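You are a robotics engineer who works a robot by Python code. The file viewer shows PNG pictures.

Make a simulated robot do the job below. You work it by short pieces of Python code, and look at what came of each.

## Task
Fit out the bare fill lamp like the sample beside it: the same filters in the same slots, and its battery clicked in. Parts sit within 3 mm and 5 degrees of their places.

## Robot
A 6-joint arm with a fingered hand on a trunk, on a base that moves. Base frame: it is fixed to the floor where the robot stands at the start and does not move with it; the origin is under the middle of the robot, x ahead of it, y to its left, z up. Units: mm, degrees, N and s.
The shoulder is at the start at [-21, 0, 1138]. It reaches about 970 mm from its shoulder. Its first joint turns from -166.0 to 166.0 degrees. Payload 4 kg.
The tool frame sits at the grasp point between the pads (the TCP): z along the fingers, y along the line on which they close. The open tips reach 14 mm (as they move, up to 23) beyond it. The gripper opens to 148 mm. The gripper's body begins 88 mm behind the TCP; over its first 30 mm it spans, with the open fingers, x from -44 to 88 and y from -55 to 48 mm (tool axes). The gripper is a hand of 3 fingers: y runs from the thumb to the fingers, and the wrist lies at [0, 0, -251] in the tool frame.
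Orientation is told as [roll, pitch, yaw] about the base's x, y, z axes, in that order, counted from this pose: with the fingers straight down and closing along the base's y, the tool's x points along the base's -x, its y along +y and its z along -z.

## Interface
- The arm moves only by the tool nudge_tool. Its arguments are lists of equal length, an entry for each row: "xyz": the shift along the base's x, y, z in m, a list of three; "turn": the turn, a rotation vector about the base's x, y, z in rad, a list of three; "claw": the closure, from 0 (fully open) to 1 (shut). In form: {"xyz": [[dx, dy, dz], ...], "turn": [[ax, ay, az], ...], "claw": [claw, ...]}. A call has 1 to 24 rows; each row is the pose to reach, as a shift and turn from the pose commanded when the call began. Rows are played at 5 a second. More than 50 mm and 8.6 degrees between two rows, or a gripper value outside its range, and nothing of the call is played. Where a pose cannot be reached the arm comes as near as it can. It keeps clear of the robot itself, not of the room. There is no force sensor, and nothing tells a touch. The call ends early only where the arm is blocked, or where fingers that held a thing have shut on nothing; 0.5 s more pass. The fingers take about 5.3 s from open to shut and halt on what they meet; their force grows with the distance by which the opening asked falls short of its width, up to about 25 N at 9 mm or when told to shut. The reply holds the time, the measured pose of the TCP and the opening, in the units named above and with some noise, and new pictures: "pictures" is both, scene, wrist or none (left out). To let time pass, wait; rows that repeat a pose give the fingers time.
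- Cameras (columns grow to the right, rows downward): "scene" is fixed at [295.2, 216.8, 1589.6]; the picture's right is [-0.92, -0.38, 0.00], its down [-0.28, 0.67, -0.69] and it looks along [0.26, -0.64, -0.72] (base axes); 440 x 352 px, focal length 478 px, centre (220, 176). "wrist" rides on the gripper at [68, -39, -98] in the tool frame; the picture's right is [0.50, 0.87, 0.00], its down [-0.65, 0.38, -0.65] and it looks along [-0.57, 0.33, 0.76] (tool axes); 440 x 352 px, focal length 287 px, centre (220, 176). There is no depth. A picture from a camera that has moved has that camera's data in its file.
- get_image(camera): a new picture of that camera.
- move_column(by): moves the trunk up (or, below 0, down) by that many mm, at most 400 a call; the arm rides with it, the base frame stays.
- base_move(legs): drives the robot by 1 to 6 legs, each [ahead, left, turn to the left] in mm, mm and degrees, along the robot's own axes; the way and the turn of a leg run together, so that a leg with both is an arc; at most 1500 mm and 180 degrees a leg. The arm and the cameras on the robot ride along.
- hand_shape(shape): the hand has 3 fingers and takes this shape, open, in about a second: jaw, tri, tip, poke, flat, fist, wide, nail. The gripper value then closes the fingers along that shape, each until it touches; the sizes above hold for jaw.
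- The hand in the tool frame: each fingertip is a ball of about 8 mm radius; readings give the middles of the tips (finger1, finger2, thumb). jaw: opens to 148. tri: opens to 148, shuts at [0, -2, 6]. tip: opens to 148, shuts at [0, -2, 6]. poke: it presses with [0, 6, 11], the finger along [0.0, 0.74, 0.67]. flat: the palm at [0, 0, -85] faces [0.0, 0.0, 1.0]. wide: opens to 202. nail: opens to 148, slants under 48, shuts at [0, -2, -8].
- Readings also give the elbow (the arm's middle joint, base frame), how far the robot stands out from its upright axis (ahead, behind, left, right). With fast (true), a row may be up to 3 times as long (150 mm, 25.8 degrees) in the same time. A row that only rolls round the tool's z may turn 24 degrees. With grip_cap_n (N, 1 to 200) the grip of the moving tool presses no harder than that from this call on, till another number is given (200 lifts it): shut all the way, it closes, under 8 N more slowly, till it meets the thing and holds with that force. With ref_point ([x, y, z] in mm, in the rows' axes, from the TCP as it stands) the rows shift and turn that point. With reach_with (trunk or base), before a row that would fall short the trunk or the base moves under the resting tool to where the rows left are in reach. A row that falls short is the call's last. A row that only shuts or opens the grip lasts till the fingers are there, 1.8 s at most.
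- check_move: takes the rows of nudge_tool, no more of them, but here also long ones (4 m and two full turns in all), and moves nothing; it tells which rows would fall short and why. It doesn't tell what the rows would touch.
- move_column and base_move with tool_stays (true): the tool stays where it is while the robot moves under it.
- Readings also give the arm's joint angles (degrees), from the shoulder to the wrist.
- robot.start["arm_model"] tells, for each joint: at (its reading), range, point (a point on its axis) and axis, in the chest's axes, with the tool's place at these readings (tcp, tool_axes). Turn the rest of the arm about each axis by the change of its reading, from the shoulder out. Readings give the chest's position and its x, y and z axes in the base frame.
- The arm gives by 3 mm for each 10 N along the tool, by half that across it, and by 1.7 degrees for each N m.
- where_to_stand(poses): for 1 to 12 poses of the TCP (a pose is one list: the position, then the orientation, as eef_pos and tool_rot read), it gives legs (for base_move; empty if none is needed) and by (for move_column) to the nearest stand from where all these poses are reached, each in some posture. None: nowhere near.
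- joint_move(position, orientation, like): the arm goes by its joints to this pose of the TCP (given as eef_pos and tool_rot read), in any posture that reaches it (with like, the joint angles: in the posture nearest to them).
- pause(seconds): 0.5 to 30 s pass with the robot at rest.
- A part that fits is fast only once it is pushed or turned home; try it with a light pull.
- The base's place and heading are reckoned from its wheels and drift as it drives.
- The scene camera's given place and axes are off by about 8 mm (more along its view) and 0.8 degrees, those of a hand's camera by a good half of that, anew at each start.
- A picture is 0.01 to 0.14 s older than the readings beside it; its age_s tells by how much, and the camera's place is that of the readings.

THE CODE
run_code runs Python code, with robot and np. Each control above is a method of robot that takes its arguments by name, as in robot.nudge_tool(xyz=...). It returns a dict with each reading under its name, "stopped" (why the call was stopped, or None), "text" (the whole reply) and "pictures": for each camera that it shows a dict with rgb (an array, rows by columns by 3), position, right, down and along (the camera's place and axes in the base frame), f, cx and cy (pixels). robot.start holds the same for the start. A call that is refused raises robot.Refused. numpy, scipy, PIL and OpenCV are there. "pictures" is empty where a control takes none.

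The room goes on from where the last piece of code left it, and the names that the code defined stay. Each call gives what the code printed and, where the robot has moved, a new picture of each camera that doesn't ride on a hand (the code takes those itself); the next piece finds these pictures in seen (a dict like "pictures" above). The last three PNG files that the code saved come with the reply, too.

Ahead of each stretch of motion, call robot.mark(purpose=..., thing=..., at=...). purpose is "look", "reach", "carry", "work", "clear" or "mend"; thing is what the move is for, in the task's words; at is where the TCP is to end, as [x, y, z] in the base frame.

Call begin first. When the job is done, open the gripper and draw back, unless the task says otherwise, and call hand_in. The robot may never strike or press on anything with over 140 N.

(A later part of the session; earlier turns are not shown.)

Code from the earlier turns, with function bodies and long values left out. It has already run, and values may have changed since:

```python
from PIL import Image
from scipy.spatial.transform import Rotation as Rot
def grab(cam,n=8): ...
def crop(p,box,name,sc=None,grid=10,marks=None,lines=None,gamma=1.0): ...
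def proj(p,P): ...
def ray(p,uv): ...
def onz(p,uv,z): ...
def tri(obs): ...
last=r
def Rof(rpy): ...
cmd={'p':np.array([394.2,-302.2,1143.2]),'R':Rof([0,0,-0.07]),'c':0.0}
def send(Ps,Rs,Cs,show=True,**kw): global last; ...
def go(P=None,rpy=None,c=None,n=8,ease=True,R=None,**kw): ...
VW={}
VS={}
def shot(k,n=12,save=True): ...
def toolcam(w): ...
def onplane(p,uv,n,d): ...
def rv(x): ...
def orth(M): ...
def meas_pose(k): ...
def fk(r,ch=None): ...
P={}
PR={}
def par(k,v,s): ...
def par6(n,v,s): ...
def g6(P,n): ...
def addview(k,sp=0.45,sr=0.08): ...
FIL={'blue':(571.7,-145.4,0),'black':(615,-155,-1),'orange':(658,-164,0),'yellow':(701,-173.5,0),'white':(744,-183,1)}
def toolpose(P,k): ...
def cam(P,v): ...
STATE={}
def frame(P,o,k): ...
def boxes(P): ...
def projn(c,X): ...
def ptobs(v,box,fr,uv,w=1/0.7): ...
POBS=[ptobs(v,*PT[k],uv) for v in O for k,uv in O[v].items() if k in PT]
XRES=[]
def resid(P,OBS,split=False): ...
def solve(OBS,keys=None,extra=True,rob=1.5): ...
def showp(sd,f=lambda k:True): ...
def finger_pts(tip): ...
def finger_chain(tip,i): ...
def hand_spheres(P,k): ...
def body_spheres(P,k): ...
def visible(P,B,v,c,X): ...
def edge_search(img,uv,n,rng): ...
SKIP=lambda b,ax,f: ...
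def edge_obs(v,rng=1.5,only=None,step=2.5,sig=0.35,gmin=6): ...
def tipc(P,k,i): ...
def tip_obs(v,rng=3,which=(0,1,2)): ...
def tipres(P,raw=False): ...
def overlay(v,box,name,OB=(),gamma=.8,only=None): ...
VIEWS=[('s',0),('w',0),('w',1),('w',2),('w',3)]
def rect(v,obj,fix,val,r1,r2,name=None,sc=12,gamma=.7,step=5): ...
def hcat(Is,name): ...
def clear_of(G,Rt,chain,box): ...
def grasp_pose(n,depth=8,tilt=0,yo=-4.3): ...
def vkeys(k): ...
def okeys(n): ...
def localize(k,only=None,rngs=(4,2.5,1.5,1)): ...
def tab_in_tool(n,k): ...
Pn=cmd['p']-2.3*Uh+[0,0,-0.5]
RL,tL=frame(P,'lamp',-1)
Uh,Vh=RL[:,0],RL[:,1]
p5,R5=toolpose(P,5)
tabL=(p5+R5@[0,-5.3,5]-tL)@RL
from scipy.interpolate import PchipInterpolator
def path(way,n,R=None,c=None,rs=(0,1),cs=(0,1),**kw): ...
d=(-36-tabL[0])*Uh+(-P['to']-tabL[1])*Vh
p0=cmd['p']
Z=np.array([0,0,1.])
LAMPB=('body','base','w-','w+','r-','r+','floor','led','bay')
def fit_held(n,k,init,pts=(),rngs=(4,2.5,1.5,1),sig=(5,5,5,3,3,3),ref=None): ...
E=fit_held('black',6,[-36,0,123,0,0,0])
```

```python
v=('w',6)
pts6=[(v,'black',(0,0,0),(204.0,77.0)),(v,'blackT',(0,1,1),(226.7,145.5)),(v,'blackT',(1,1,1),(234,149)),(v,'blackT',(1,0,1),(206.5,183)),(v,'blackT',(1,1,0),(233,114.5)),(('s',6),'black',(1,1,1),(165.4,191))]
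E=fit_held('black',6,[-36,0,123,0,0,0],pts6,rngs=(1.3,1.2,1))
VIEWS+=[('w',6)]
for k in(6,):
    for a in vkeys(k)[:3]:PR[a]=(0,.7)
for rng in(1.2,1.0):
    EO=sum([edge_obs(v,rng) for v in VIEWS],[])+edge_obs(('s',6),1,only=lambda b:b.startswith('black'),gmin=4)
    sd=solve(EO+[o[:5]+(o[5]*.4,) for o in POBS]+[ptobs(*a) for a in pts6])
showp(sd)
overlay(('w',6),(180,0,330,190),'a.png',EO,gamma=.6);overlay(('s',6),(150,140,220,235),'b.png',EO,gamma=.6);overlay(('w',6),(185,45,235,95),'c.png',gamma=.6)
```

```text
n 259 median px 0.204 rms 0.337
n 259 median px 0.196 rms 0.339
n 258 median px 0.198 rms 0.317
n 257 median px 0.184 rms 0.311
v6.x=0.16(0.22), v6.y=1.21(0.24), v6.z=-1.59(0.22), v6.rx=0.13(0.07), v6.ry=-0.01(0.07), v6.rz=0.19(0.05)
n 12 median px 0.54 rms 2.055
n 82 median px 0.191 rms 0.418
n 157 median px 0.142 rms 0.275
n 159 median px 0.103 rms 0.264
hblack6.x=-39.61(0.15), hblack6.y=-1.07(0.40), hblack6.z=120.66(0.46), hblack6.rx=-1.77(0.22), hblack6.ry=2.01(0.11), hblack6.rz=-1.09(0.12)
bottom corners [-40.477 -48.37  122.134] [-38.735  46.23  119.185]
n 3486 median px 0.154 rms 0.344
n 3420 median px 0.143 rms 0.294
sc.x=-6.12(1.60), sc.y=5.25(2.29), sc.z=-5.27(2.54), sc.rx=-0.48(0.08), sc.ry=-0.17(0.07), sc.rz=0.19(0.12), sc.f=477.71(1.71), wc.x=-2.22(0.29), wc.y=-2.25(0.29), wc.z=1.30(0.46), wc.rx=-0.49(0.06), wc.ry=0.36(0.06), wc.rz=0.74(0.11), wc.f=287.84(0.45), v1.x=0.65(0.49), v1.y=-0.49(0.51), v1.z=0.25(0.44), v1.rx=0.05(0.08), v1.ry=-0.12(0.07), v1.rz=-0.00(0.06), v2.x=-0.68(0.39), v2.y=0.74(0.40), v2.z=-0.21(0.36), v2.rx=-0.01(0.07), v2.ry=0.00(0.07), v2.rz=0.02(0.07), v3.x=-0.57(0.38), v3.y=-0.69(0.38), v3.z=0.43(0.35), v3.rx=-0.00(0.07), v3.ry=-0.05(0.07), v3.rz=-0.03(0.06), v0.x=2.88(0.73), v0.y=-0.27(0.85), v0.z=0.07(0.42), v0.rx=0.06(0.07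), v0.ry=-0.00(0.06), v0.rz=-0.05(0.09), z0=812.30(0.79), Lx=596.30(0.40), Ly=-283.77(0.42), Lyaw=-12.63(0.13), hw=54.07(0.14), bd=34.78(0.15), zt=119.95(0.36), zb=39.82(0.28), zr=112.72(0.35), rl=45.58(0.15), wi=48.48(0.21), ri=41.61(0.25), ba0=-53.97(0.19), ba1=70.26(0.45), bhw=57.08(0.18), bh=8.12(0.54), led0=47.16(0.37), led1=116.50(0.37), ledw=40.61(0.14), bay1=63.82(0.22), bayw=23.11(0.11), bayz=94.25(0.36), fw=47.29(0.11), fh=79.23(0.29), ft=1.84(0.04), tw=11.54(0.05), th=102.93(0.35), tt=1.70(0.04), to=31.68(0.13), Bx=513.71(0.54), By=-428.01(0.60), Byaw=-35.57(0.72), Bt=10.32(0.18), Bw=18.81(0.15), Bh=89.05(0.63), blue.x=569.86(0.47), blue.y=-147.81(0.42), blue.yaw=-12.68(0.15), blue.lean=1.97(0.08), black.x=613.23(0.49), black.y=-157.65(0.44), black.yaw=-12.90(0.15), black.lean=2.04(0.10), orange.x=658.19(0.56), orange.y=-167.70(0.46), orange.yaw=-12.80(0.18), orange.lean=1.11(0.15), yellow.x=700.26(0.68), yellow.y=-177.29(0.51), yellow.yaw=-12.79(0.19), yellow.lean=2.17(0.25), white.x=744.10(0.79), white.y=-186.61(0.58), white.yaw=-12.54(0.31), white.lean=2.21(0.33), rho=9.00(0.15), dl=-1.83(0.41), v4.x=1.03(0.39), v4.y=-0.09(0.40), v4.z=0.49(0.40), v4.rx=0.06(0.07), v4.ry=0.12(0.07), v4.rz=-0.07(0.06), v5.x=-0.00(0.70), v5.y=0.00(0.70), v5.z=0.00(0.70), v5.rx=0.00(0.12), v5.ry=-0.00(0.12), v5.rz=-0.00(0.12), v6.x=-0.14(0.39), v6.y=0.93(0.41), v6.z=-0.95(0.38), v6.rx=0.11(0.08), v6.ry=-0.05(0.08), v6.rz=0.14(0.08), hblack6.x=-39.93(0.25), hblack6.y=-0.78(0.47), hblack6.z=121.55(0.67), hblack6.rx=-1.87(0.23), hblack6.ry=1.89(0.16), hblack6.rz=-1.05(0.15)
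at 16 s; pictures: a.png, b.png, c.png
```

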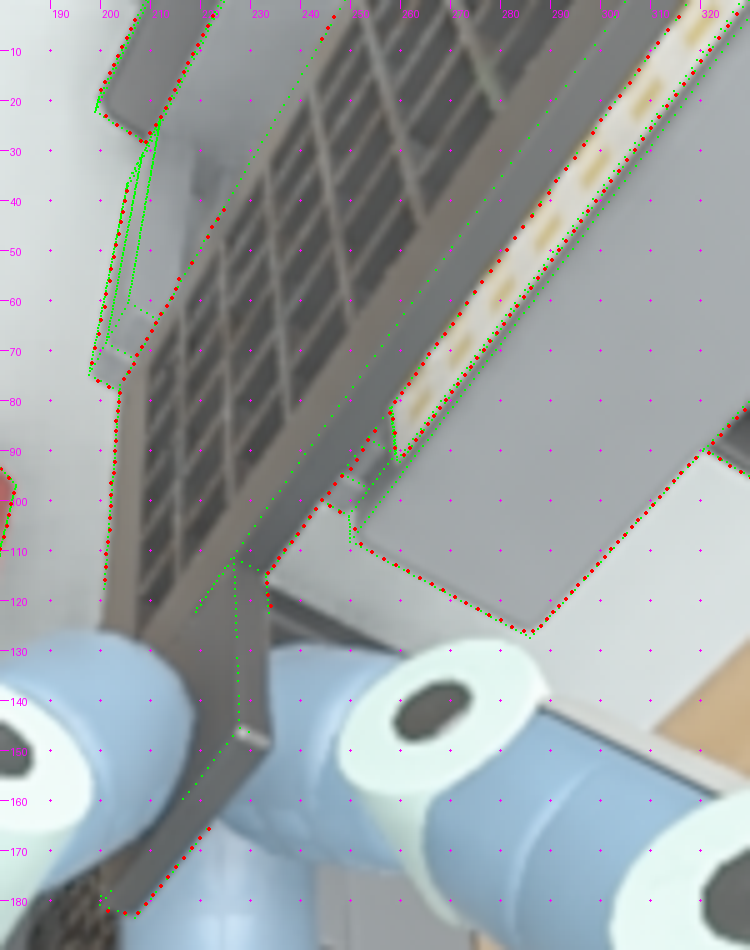

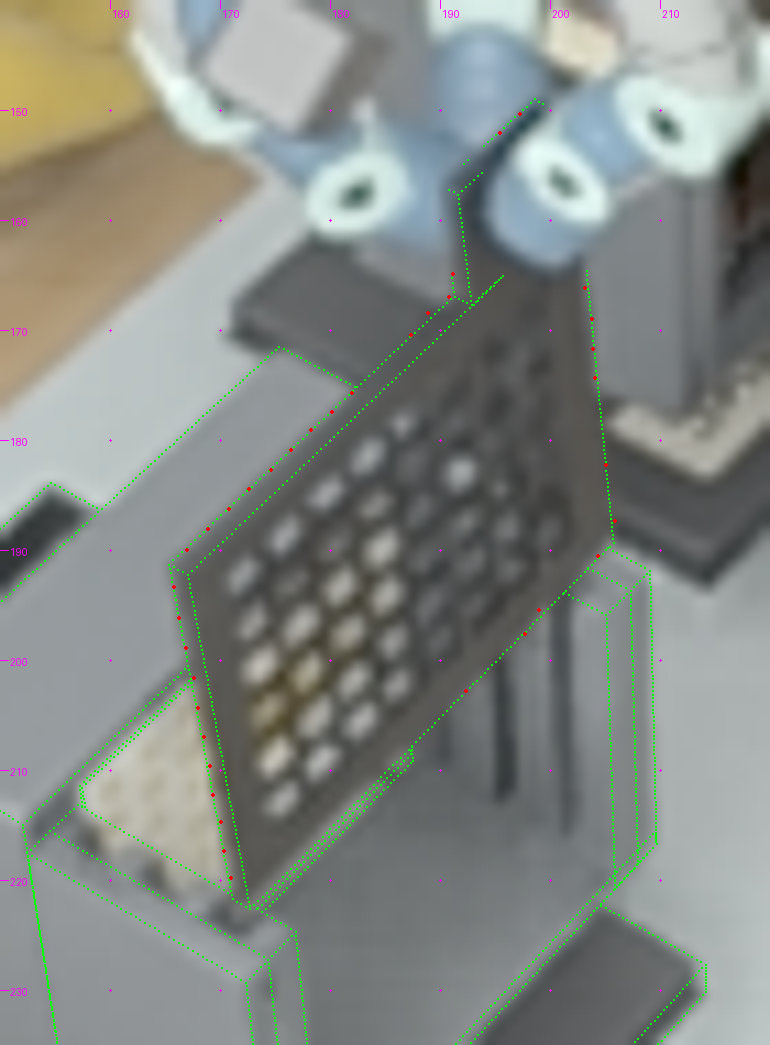

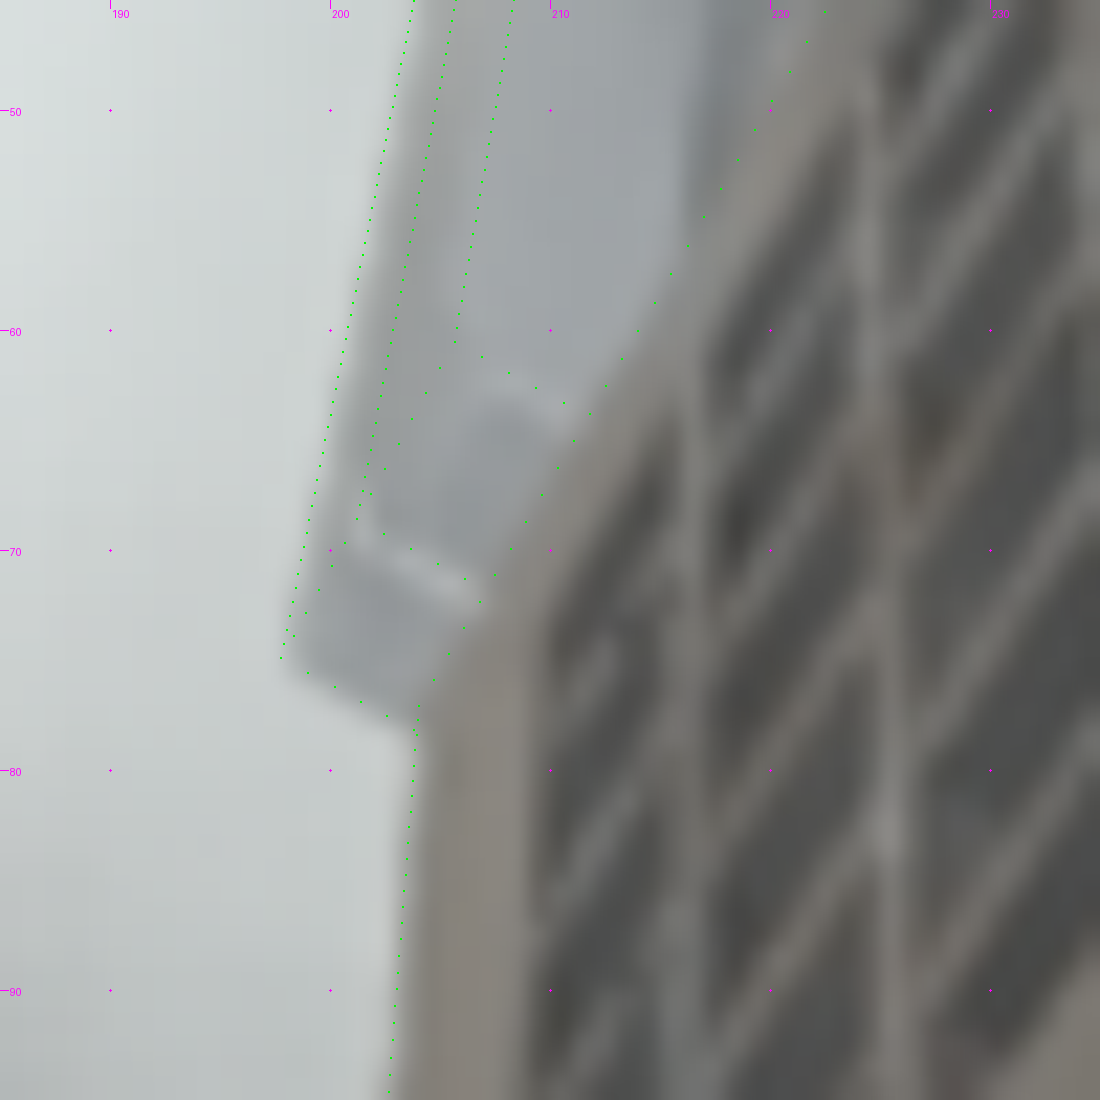

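```python
print(tab_in_tool('black',4),tab_in_tool('black',6))
localize(5,only=lambda b:not b.startswith('black'))
print(tab_in_tool('black',5))
RL,tL=frame(P,'lamp',-1);Uh,Vh=RL[:,0],RL[:,1]
for k in(4,5,6):
    p,R=toolpose(P,k);print(k,(p-tL)@RL,Rot.from_matrix(RL.T@R@np.array([[0,1,0],[1,0,0],[0,0,-1.]])).as_rotvec(degrees=True),(VW[k]['cmd']['p']-tL)@RL)
crop(VW[5],(190,30,260,190),'t1.png',gamma=.6);crop(VW[6],(190,30,260,190),'t2.png',gamma=.6);overlay(('w',6),(190,30,260,190),'t3.png',gamma=.6)
hcat([Image.open('t%d.png'%i) for i in(1,2,3)],'a.png')
import os
for i in(1,2,3):os.remove('t%d.png'%i)
```

```text
[ 0.189 -5.144  6.268] [ 1.228 -5.884  3.516]
n 401 median px 0.169 rms 0.964
n 406 median px 0.161 rms 0.683
n 377 median px 0.129 rms 0.42
n 353 median px 0.114 rms 0.303
v5.x=-0.02(0.03), v5.y=-0.07(0.05), v5.z=1.08(0.06), v5.rx=0.03(0.04), v5.ry=0.09(0.04), v5.rz=-0.10(0.03)
[ 0.359 -2.853  5.097]
4 [ -2.681  95.539 101.11 ] [-5.841  0.102  0.118] [-3.188 96.402 98.427]
5 [-4.974 95.239 99.967] [-5.78   0.107  0.091] [-5.488 96.398 97.927]
6 [-31.441 -30.177 221.034] [-6.187  0.021  0.379] [-31.082 -29.903 219.927]
at 16 s; pictures: a.png
```

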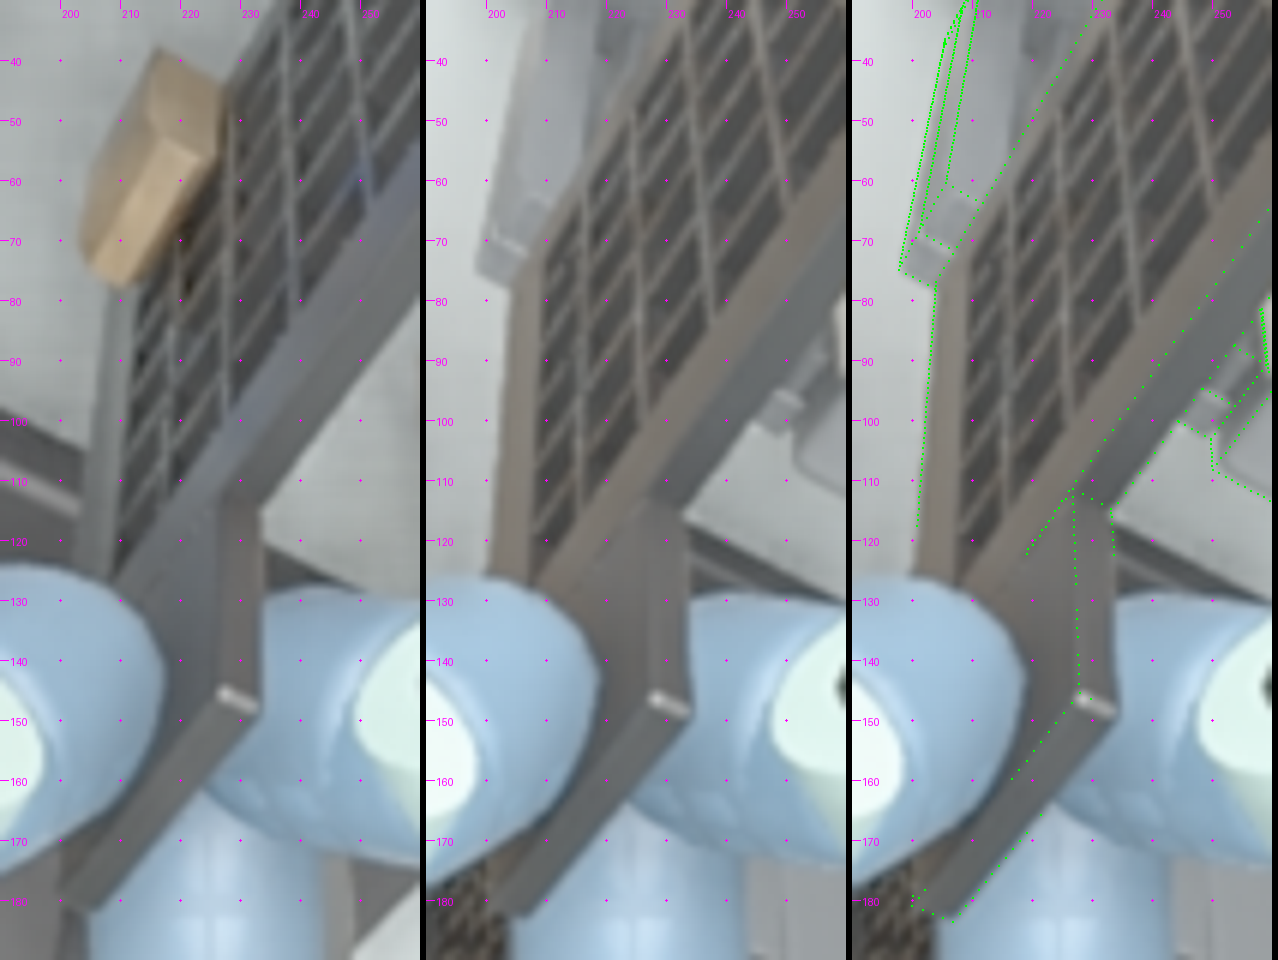

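```python
def fit_held2(n,k,pts,tabT,stab=.5,rngs=(1.2,1),ws=1.0):
    h='h%s%s'%(n,k)
    def pri(Q):
        p,Rt=toolpose(Q,k);R,t=frame(Q,n,k)
        loc=[0,FIL[n][2]*Q['to'],Q['th']-8] if n!='bat' else [0,0,Q['Bh']-15]
        return (Rt.T@(t+R@loc-p)-tabT)/stab
    old=list(XRES);XRES[:]=[pri]
    PO=[ptobs(*a) for a in pts]
    for rng in rngs:
        E=edge_obs(('w',k),rng,only=lambda b:b in(n,n+'T'),gmin=4)+edge_obs(('s',k),min(rng,1.5),only=lambda b:b in(n,n+'T'),gmin=4,sig=.35/ws)
        sd=solve(E+PO,okeys(h))
    XRES[:]=old;showp(sd)
    t,r=g6(P,h);w=P['fw'] if n!='bat' else P['Bw']
    print('bottom corners',t+rv(r)@[0,-w,0],t+rv(r)@[0,w,0],'grip pt',pri(P)*stab+tabT)
    return E
E=fit_held2('black',6,pts6,np.array([.35,-5.2,5.]))
def target_for(n,k,tgt):
    # commanded TCP pose that brings the held part (as seen in view k) upright to tgt (lamp frame)
    RL,tL=frame(P,'lamp',-1);R,t=frame(P,n,k);p,Rt=toolpose(P,k);dR=RL@R.T
    pn=tL+RL@np.array(tgt,float)+dR@(p-t);c=VW[k]['cmd']
    return c['p']+(pn-p),dR@c['R']
Pn,Rn=target_for('black',6,[-36,0,115.5]);print(Pn-cmd['p'])
go(Pn,R=Rn,n=4)
def carry_over(n,k0,k):
    R,t=frame(P,n,k0);p0,Ra=toolpose(P,k0);p1,Rb=toolpose(P,k);RL,tL=frame(P,'lamp',-1)
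    h='h%s%s'%(n,k);STATE[(n,k)]=('lamp',h)
    par6(h,np.r_[(p1+Rb@Ra.T@(t-p0)-tL)@RL,Rot.from_matrix(RL.T@Rb@Ra.T@R).as_rotvec(degrees=True)],(3,3,3,2,2,2))
shot(7,save=False);addview(7,.7,.12);carry_over('black',6,7);localize(7,only=lambda b:b in LAMPB+('bat',));carry_over('black',6,7);print(g6(P,'hblack7'))
E=fit_held2('black',7,[],np.array([.5,-5.3,4.8]))
overlay(('w',7),(180,0,330,190),'a.png',E,gamma=.6);overlay(('s',7),(150,140,220,235),'b.png',E,gamma=.6);overlay(('w',7),(185,45,235,95),'c.png',gamma=.6)
```

```text
n 161 median px 0.101 rms 0.265
n 156 median px 0.102 rms 0.264
hblack6.x=-39.79(0.14), hblack6.y=-1.31(0.34), hblack6.z=120.51(0.33), hblack6.rx=-1.75(0.20), hblack6.ry=2.09(0.09), hblack6.rz=-1.00(0.12)
bottom corners [-40.589 -48.562 121.968] [-38.999  45.951 119.052] grip pt [ 0.625 -5.4    4.693]
[ 0.296 -1.743 -5.689]
cmd [ 559.732 -307.895 1026.533] [   2.111   -4.268 -101.74 ] 1.0
clock: 16.6
eef_pos: [559.1, -309.1, 1028.5]
tool_rot: [2.0, -4.4, -101.9]
opening: 5.1
shape: jaw
fingertips: [[5.2, 1.3, 5.6], [-5.9, 2.3, 4.6], [0.5, -12.5, 4.9]]
joint angles: [29.4, 18.5, 0.0, 104.0, -0.4, 48.3, -17.1]
elbow: [302.6, -137.7, 1460.9]
joints allow a turn about the tool's z of: [190.0, -150.0]
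trunk travel left (down, up): [-286.0, 30.0]
robot x, y, heading: [148.4, -57.8, -0.2]
stands out: [464.0, 269.0, 361.0, 297.0]
chest position: [98.8, -59.4, 1141.9]
chest axes: [[0.9929, 0.0011, -0.1187], [-0.0011, 1.0, 0.0001], [0.1187, 0.0, 0.9929]]
n 260 median px 0.15 rms 0.32
n 260 median px 0.11 rms 0.293
n 260 median px 0.103 rms 0.294
n 259 median px 0.103 rms 0.28
v7.x=-0.34(0.21), v7.y=0.61(0.22), v7.z=-0.69(0.21), v7.rx=0.01(0.07), v7.ry=-0.00(0.07), v7.rz=0.10(0.05)
(array([-35.858,  -0.186, 115.329]), array([ 0.11 ,  0.012, -0.34 ]))
n 138 median px 0.081 rms 0.183
n 137 median px 0.095 rms 0.177
hblack7.x=-36.08(0.17), hblack7.y=-0.09(0.44), hblack7.z=115.69(0.40), hblack7.rx=0.27(0.28), hblack7.ry=0.03(0.10), hblack7.rz=-0.29(0.14)
bottom corners [-36.324 -47.373 115.467] [-35.839  47.196 115.914] grip pt [ 0.438 -5.563  4.429]
at 17 s; pictures: scene, a.png, b.png, c.png
```

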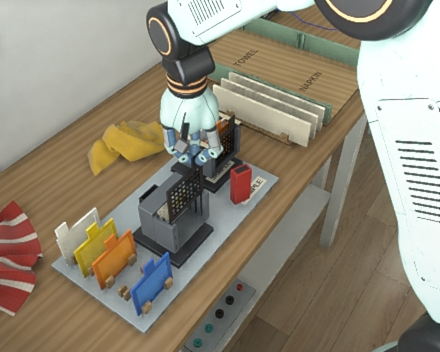

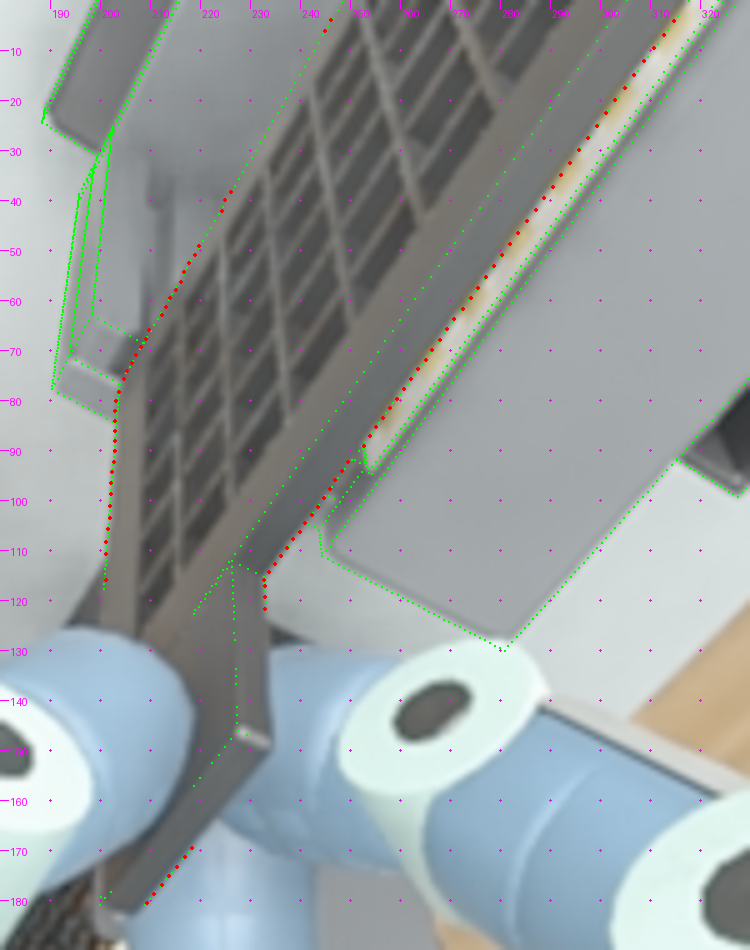

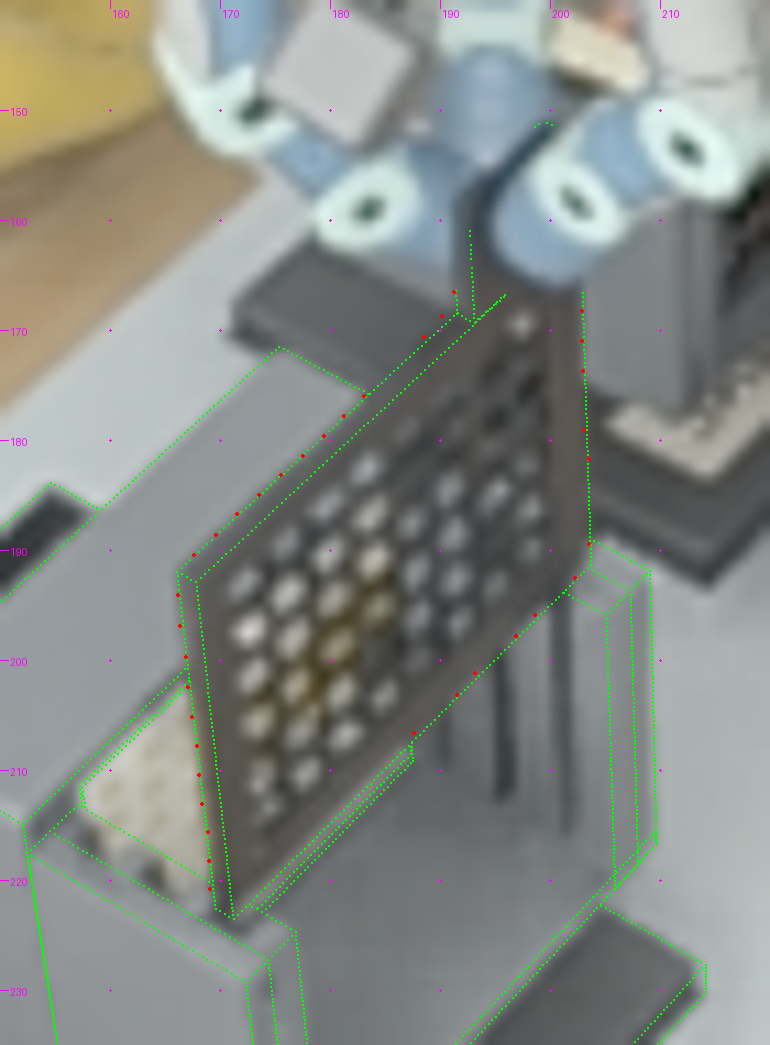

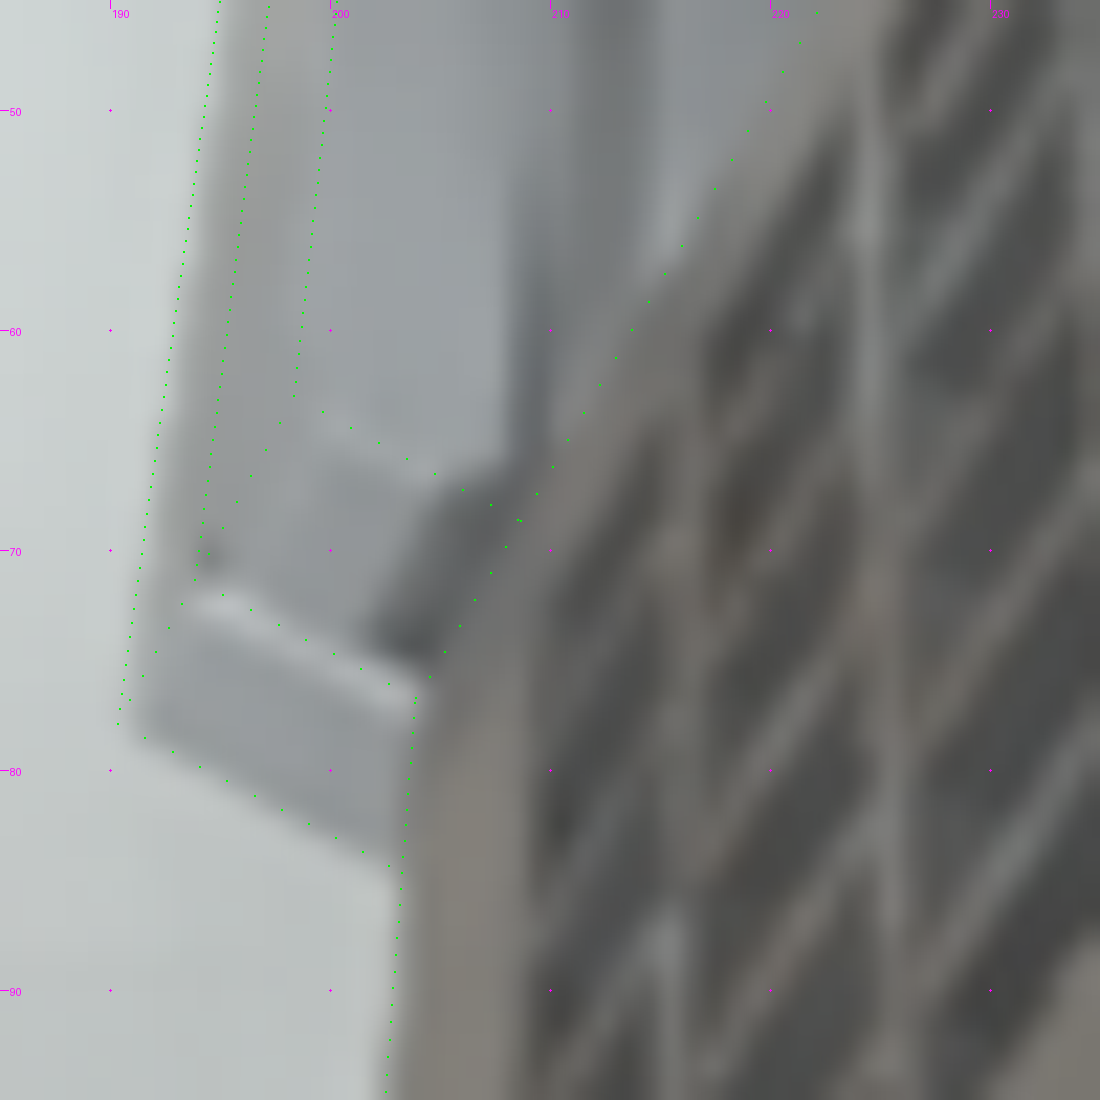

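```python
go(cmd['p']-12*Z,n=5)
def track(n,k0,k,tabT,**kw):
    shot(k,save=False);addview(k,.7,.12);inherit(k0,k);carry_over(n,k0,k);localize(k,only=lambda b:b in LAMPB or (b=='bat' and n!='bat'));carry_over(n,k0,k);print('expected',g6(P,'h%s%s'%(n,k)))
    return fit_held2(n,k,[],np.array(tabT),**kw)
def inherit(k0,k):
    for (o,kk),s in list(STATE.items()):
        if kk==k0 and (o,k) not in STATE: STATE[(o,k)]=s
E=track('black',7,8,[.5,-5.3,4.8])
overlay(('w',8),(180,0,330,190),'a.png',E,gamma=.6);overlay(('s',8),(150,150,220,245),'b.png',E,gamma=.6)
```

```text
cmd [ 559.732 -307.895 1014.533] [   2.111   -4.268 -101.74 ] 1.0
clock: 17.9
eef_pos: [559.7, -309.2, 1015.7]
tool_rot: [2.0, -4.4, -101.9]
opening: 5.1
shape: jaw
fingertips: [[5.2, 1.3, 5.6], [-5.9, 2.3, 4.6], [0.5, -12.5, 4.9]]
joint angles: [29.3, 19.6, 0.0, 104.7, -0.4, 46.6, -16.9]
elbow: [309.8, -139.5, 1458.4]
joints allow a turn about the tool's z of: [190.0, -150.0]
trunk travel left (down, up): [-286.0, 30.0]
robot x, y, heading: [148.4, -57.8, -0.2]
stands out: [465.0, 269.0, 361.0, 297.0]
chest position: [98.8, -59.3, 1141.9]
chest axes: [[0.9929, 0.0011, -0.1188], [-0.0011, 1.0, 0.0], [0.1188, 0.0001, 0.9929]]
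n 265 median px 0.162 rms 0.297
n 265 median px 0.183 rms 0.287
n 265 median px 0.104 rms 0.285
n 263 median px 0.107 rms 0.264
v8.x=-0.40(0.19), v8.y=0.55(0.21), v8.z=-0.63(0.20), v8.rx=0.02(0.07), v8.ry=-0.04(0.07), v8.rz=0.12(0.05)
expected (array([-35.639,  -0.377, 103.436]), array([ 0.252,  0.07 , -0.313]))
n 135 median px 0.118 rms 0.209
n 135 median px 0.096 rms 0.207
hblack8.x=-35.70(0.17), hblack8.y=-0.43(0.46), hblack8.z=103.41(0.40), hblack8.rx=0.29(0.29), hblack8.ry=0.13(0.10), hblack8.rz=-0.29(0.13)
bottom corners [-35.94  -47.71  103.164] [-35.469  46.859 103.646] grip pt [ 0.327 -5.511  4.492]
at 18 s; pictures: scene, a.png, b.png
```

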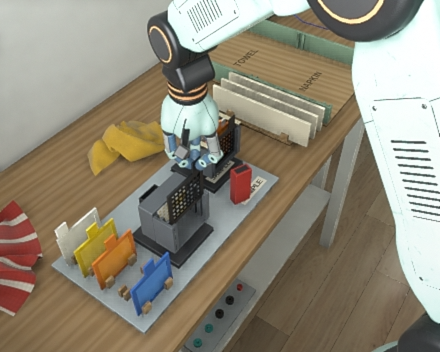

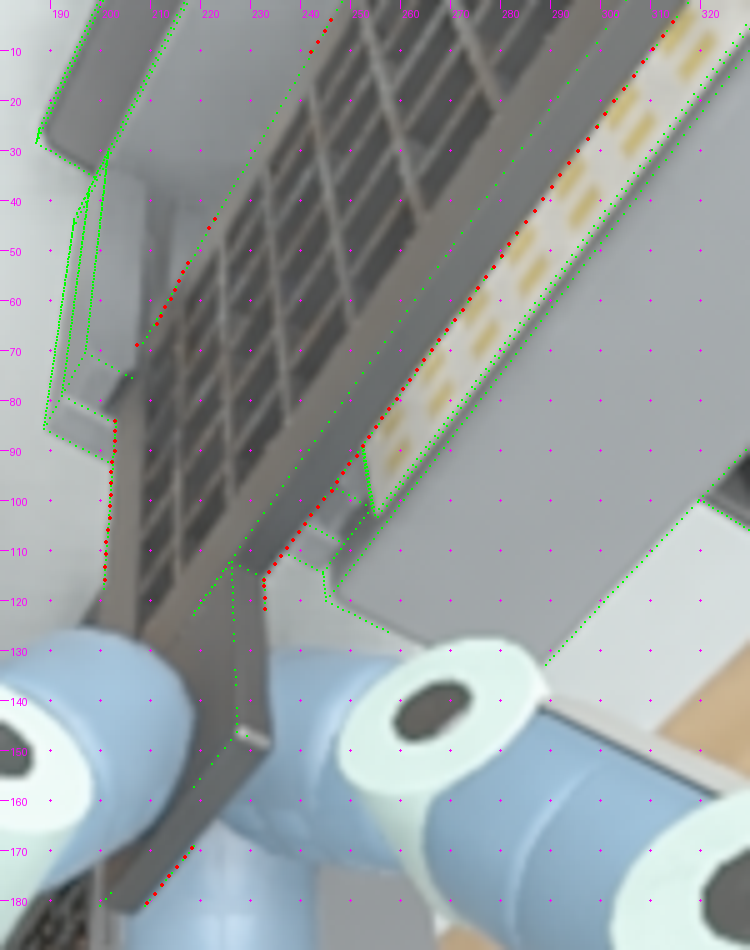

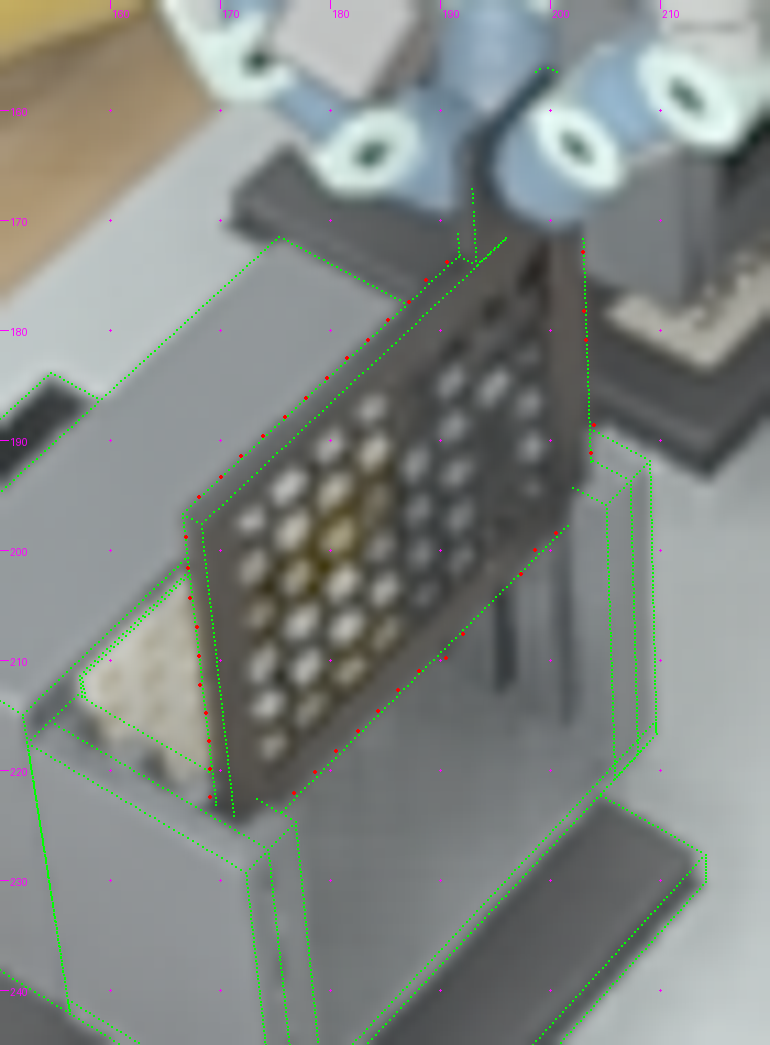

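```python
go(cmd['p']-60.2*Z-0.4*Uh+0.5*Vh,n=10)
E=track('black',8,9,[.5,-5.3,4.8],stab=1.0)
overlay(('w',9),(100,0,400,260),'a.png',E,gamma=.6);overlay(('s',9),(130,170,220,270),'b.png',E,gamma=.6)
```

```text
cmd [ 559.451 -307.319  954.333] [   2.111   -4.268 -101.74 ] 1.0
clock: 20.2
eef_pos: [559.3, -307.3, 955.4]
tool_rot: [2.0, -4.4, -101.9]
opening: 5.1
shape: jaw
fingertips: [[5.2, 1.3, 5.6], [-5.9, 2.3, 4.6], [0.5, -12.5, 4.9]]
joint angles: [28.8, 25.1, 0.0, 107.5, -0.6, 38.3, -16.2]
elbow: [335.2, -151.3, 1439.4]
joints allow a turn about the tool's z of: [190.0, -150.0]
trunk travel left (down, up): [-286.0, 30.0]
robot x, y, heading: [148.4, -57.8, -0.2]
stands out: [465.0, 269.0, 361.0, 296.0]
chest position: [98.9, -59.3, 1141.9]
chest axes: [[0.9929, 0.0011, -0.1188], [-0.0011, 1.0, 0.0001], [0.1188, 0.0001, 0.9929]]
n 289 median px 0.174 rms 0.496
n 290 median px 0.166 rms 0.356
n 290 median px 0.133 rms 0.264
n 287 median px 0.109 rms 0.241
v9.x=0.14(0.13), v9.y=0.05(0.11), v9.z=0.41(0.13), v9.rx=0.02(0.07), v9.ry=0.04(0.07), v9.rz=0.06(0.06)
expected (array([-36.653,   0.719,  44.276]), array([ 0.256,  0.214, -0.325]))
n 89 median px 0.09 rms 0.159
n 109 median px 0.078 rms 0.148
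hblack9.x=-35.25(0.25), hblack9.y=-0.83(1.64), hblack9.z=43.88(0.81), hblack9.rx=-0.70(1.08), hblack9.ry=-0.65(0.12), hblack9.rz=-0.34(0.44)
bottom corners [-35.532 -48.106  44.454] [-34.969  46.456  43.307] grip pt [ 0.359 -5.538  4.37 ]
at 20 s; pictures: scene, a.png, b.png
```

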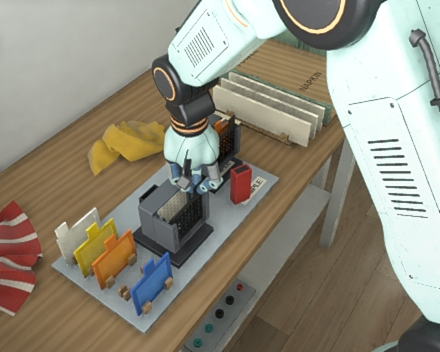

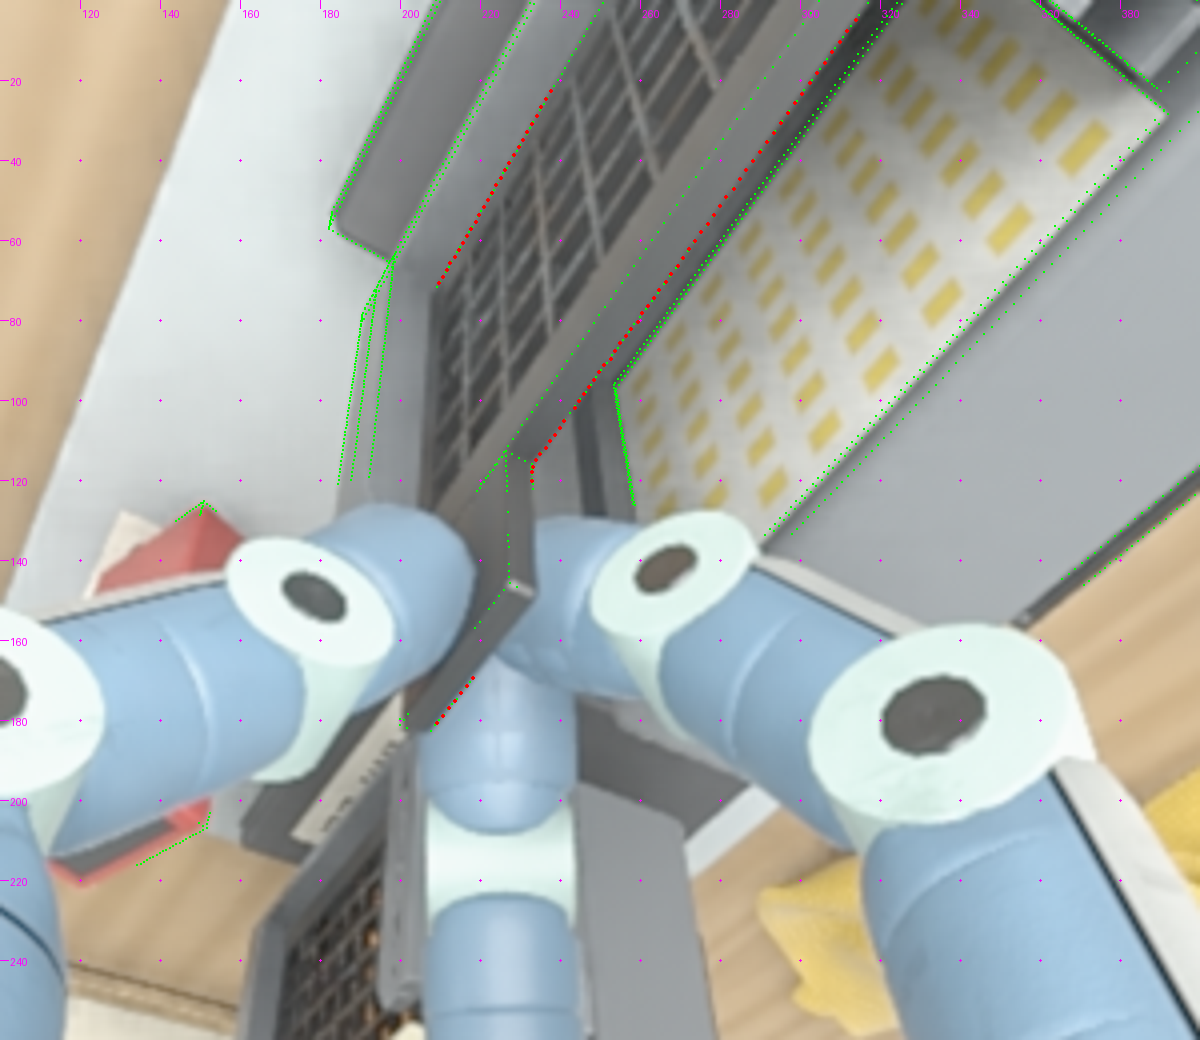

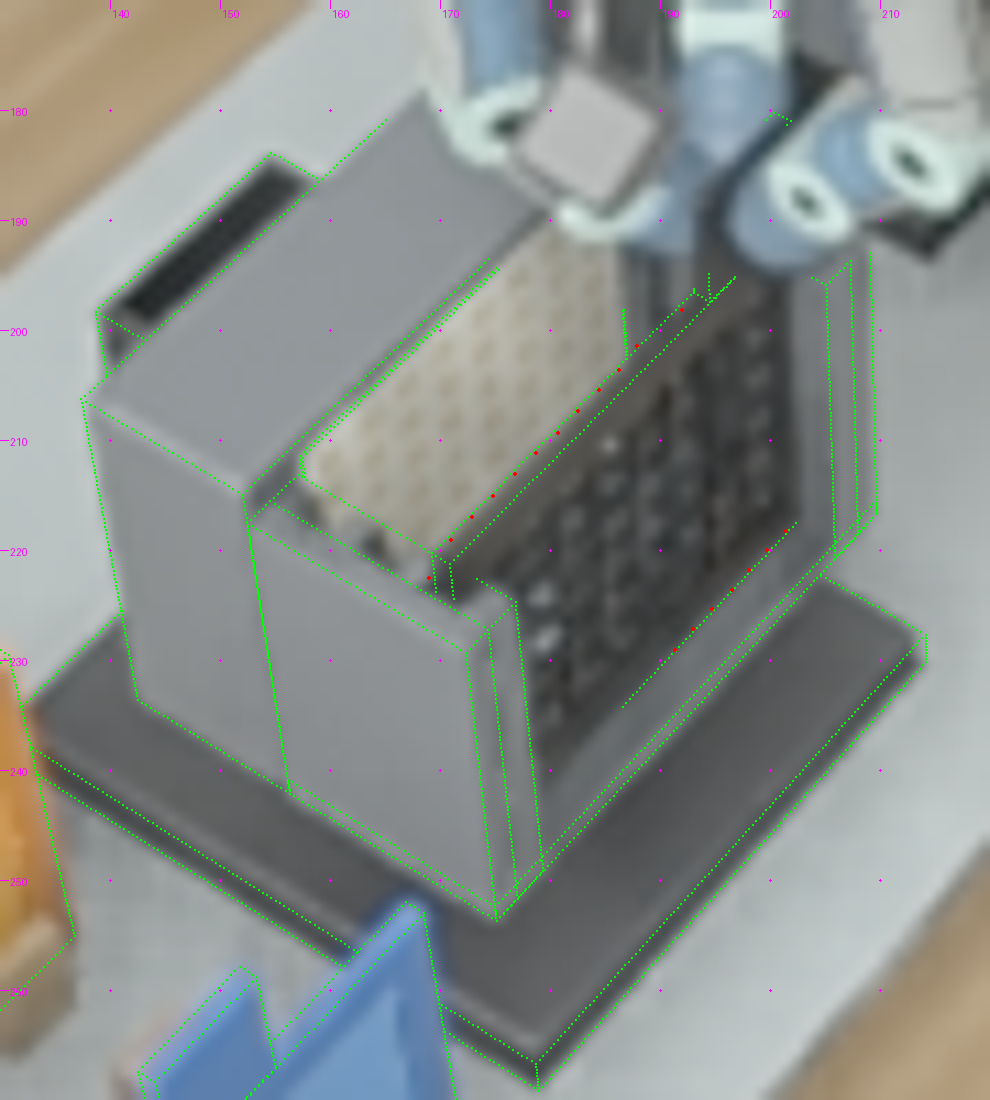

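```python
p0=cmd['p'].copy()
robot.mark(purpose='clear',thing='black grid filter',at=(p0+25*Z).tolist())
send([p0],[cmd['R']],[.83],show=False);print(last['fingertips'],last['opening'])
OFF=0.5*Uh-1.0*Vh+2.0*Z
G,RG=grasp_pose('orange',8.5,0,-4.8);Gc=G-OFF
robot.mark(purpose='reach',thing='orange filter',at=G.tolist())
d=(Gc-p0)*[1,1,0]
path([p0+18*Z,p0+32*Z+.1*d,p0+33*Z+.4*d,p0+15*Z+.88*d,Gc+32*Z,Gc],16,R=RG,rs=(.12,.75))
shot(10);addview(10,.7,.12);inherit(9,10);localize(10,only=lambda b:not b.startswith('black'));print(tab_in_tool('orange',10))
overlay(('w',10),(120,60,320,220),'a.png');overlay(('s',10),(130,170,220,270),'b.png',gamma=.6)
```

```text
[[18.3, 10.0, 6.1], [-17.9, 10.1, 5.7], [-0.7, -20.3, 6.3]] 25.4
cmd [ 664.396 -168.067  909.703] [   0.       0.    -102.632] 0.83
clock: 25.0
eef_pos: [665.9, -168.3, 910.6]
tool_rot: [-0.2, 0.0, -102.3]
opening: 25.5
shape: jaw
fingertips: [[18.3, 10.0, 6.1], [-17.9, 10.1, 5.7], [-0.7, -20.3, 6.3]]
joint angles: [11.7, 36.2, 0.0, 93.8, 2.0, 43.6, -0.7]
elbow: [408.0, -109.8, 1386.4]
joints allow a turn about the tool's z of: [170.0, -170.0]
trunk travel left (down, up): [-286.0, 30.0]
robot x, y, heading: [148.4, -57.8, -0.2]
stands out: [570.0, 269.0, 361.0, 260.0]
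chest position: [98.8, -59.3, 1141.9]
chest axes: [[0.9929, 0.0011, -0.1188], [-0.0011, 1.0, 0.0], [0.1188, 0.0001, 0.9929]]
n 534 median px 0.73 rms 1.328
n 574 median px 0.368 rms 0.837
n 572 median px 0.271 rms 0.533
n 531 median px 0.23 rms 0.404
v10.x=-1.31(0.05), v10.y=-1.81(0.05), v10.z=1.19(0.06), v10.rx=0.01(0.04), v10.ry=-0.12(0.03), v10.rz=0.02(0.03)
[ 0.985 -3.756  4.863]
at 25 s; pictures: scene, w.png, a.png, b.png
```

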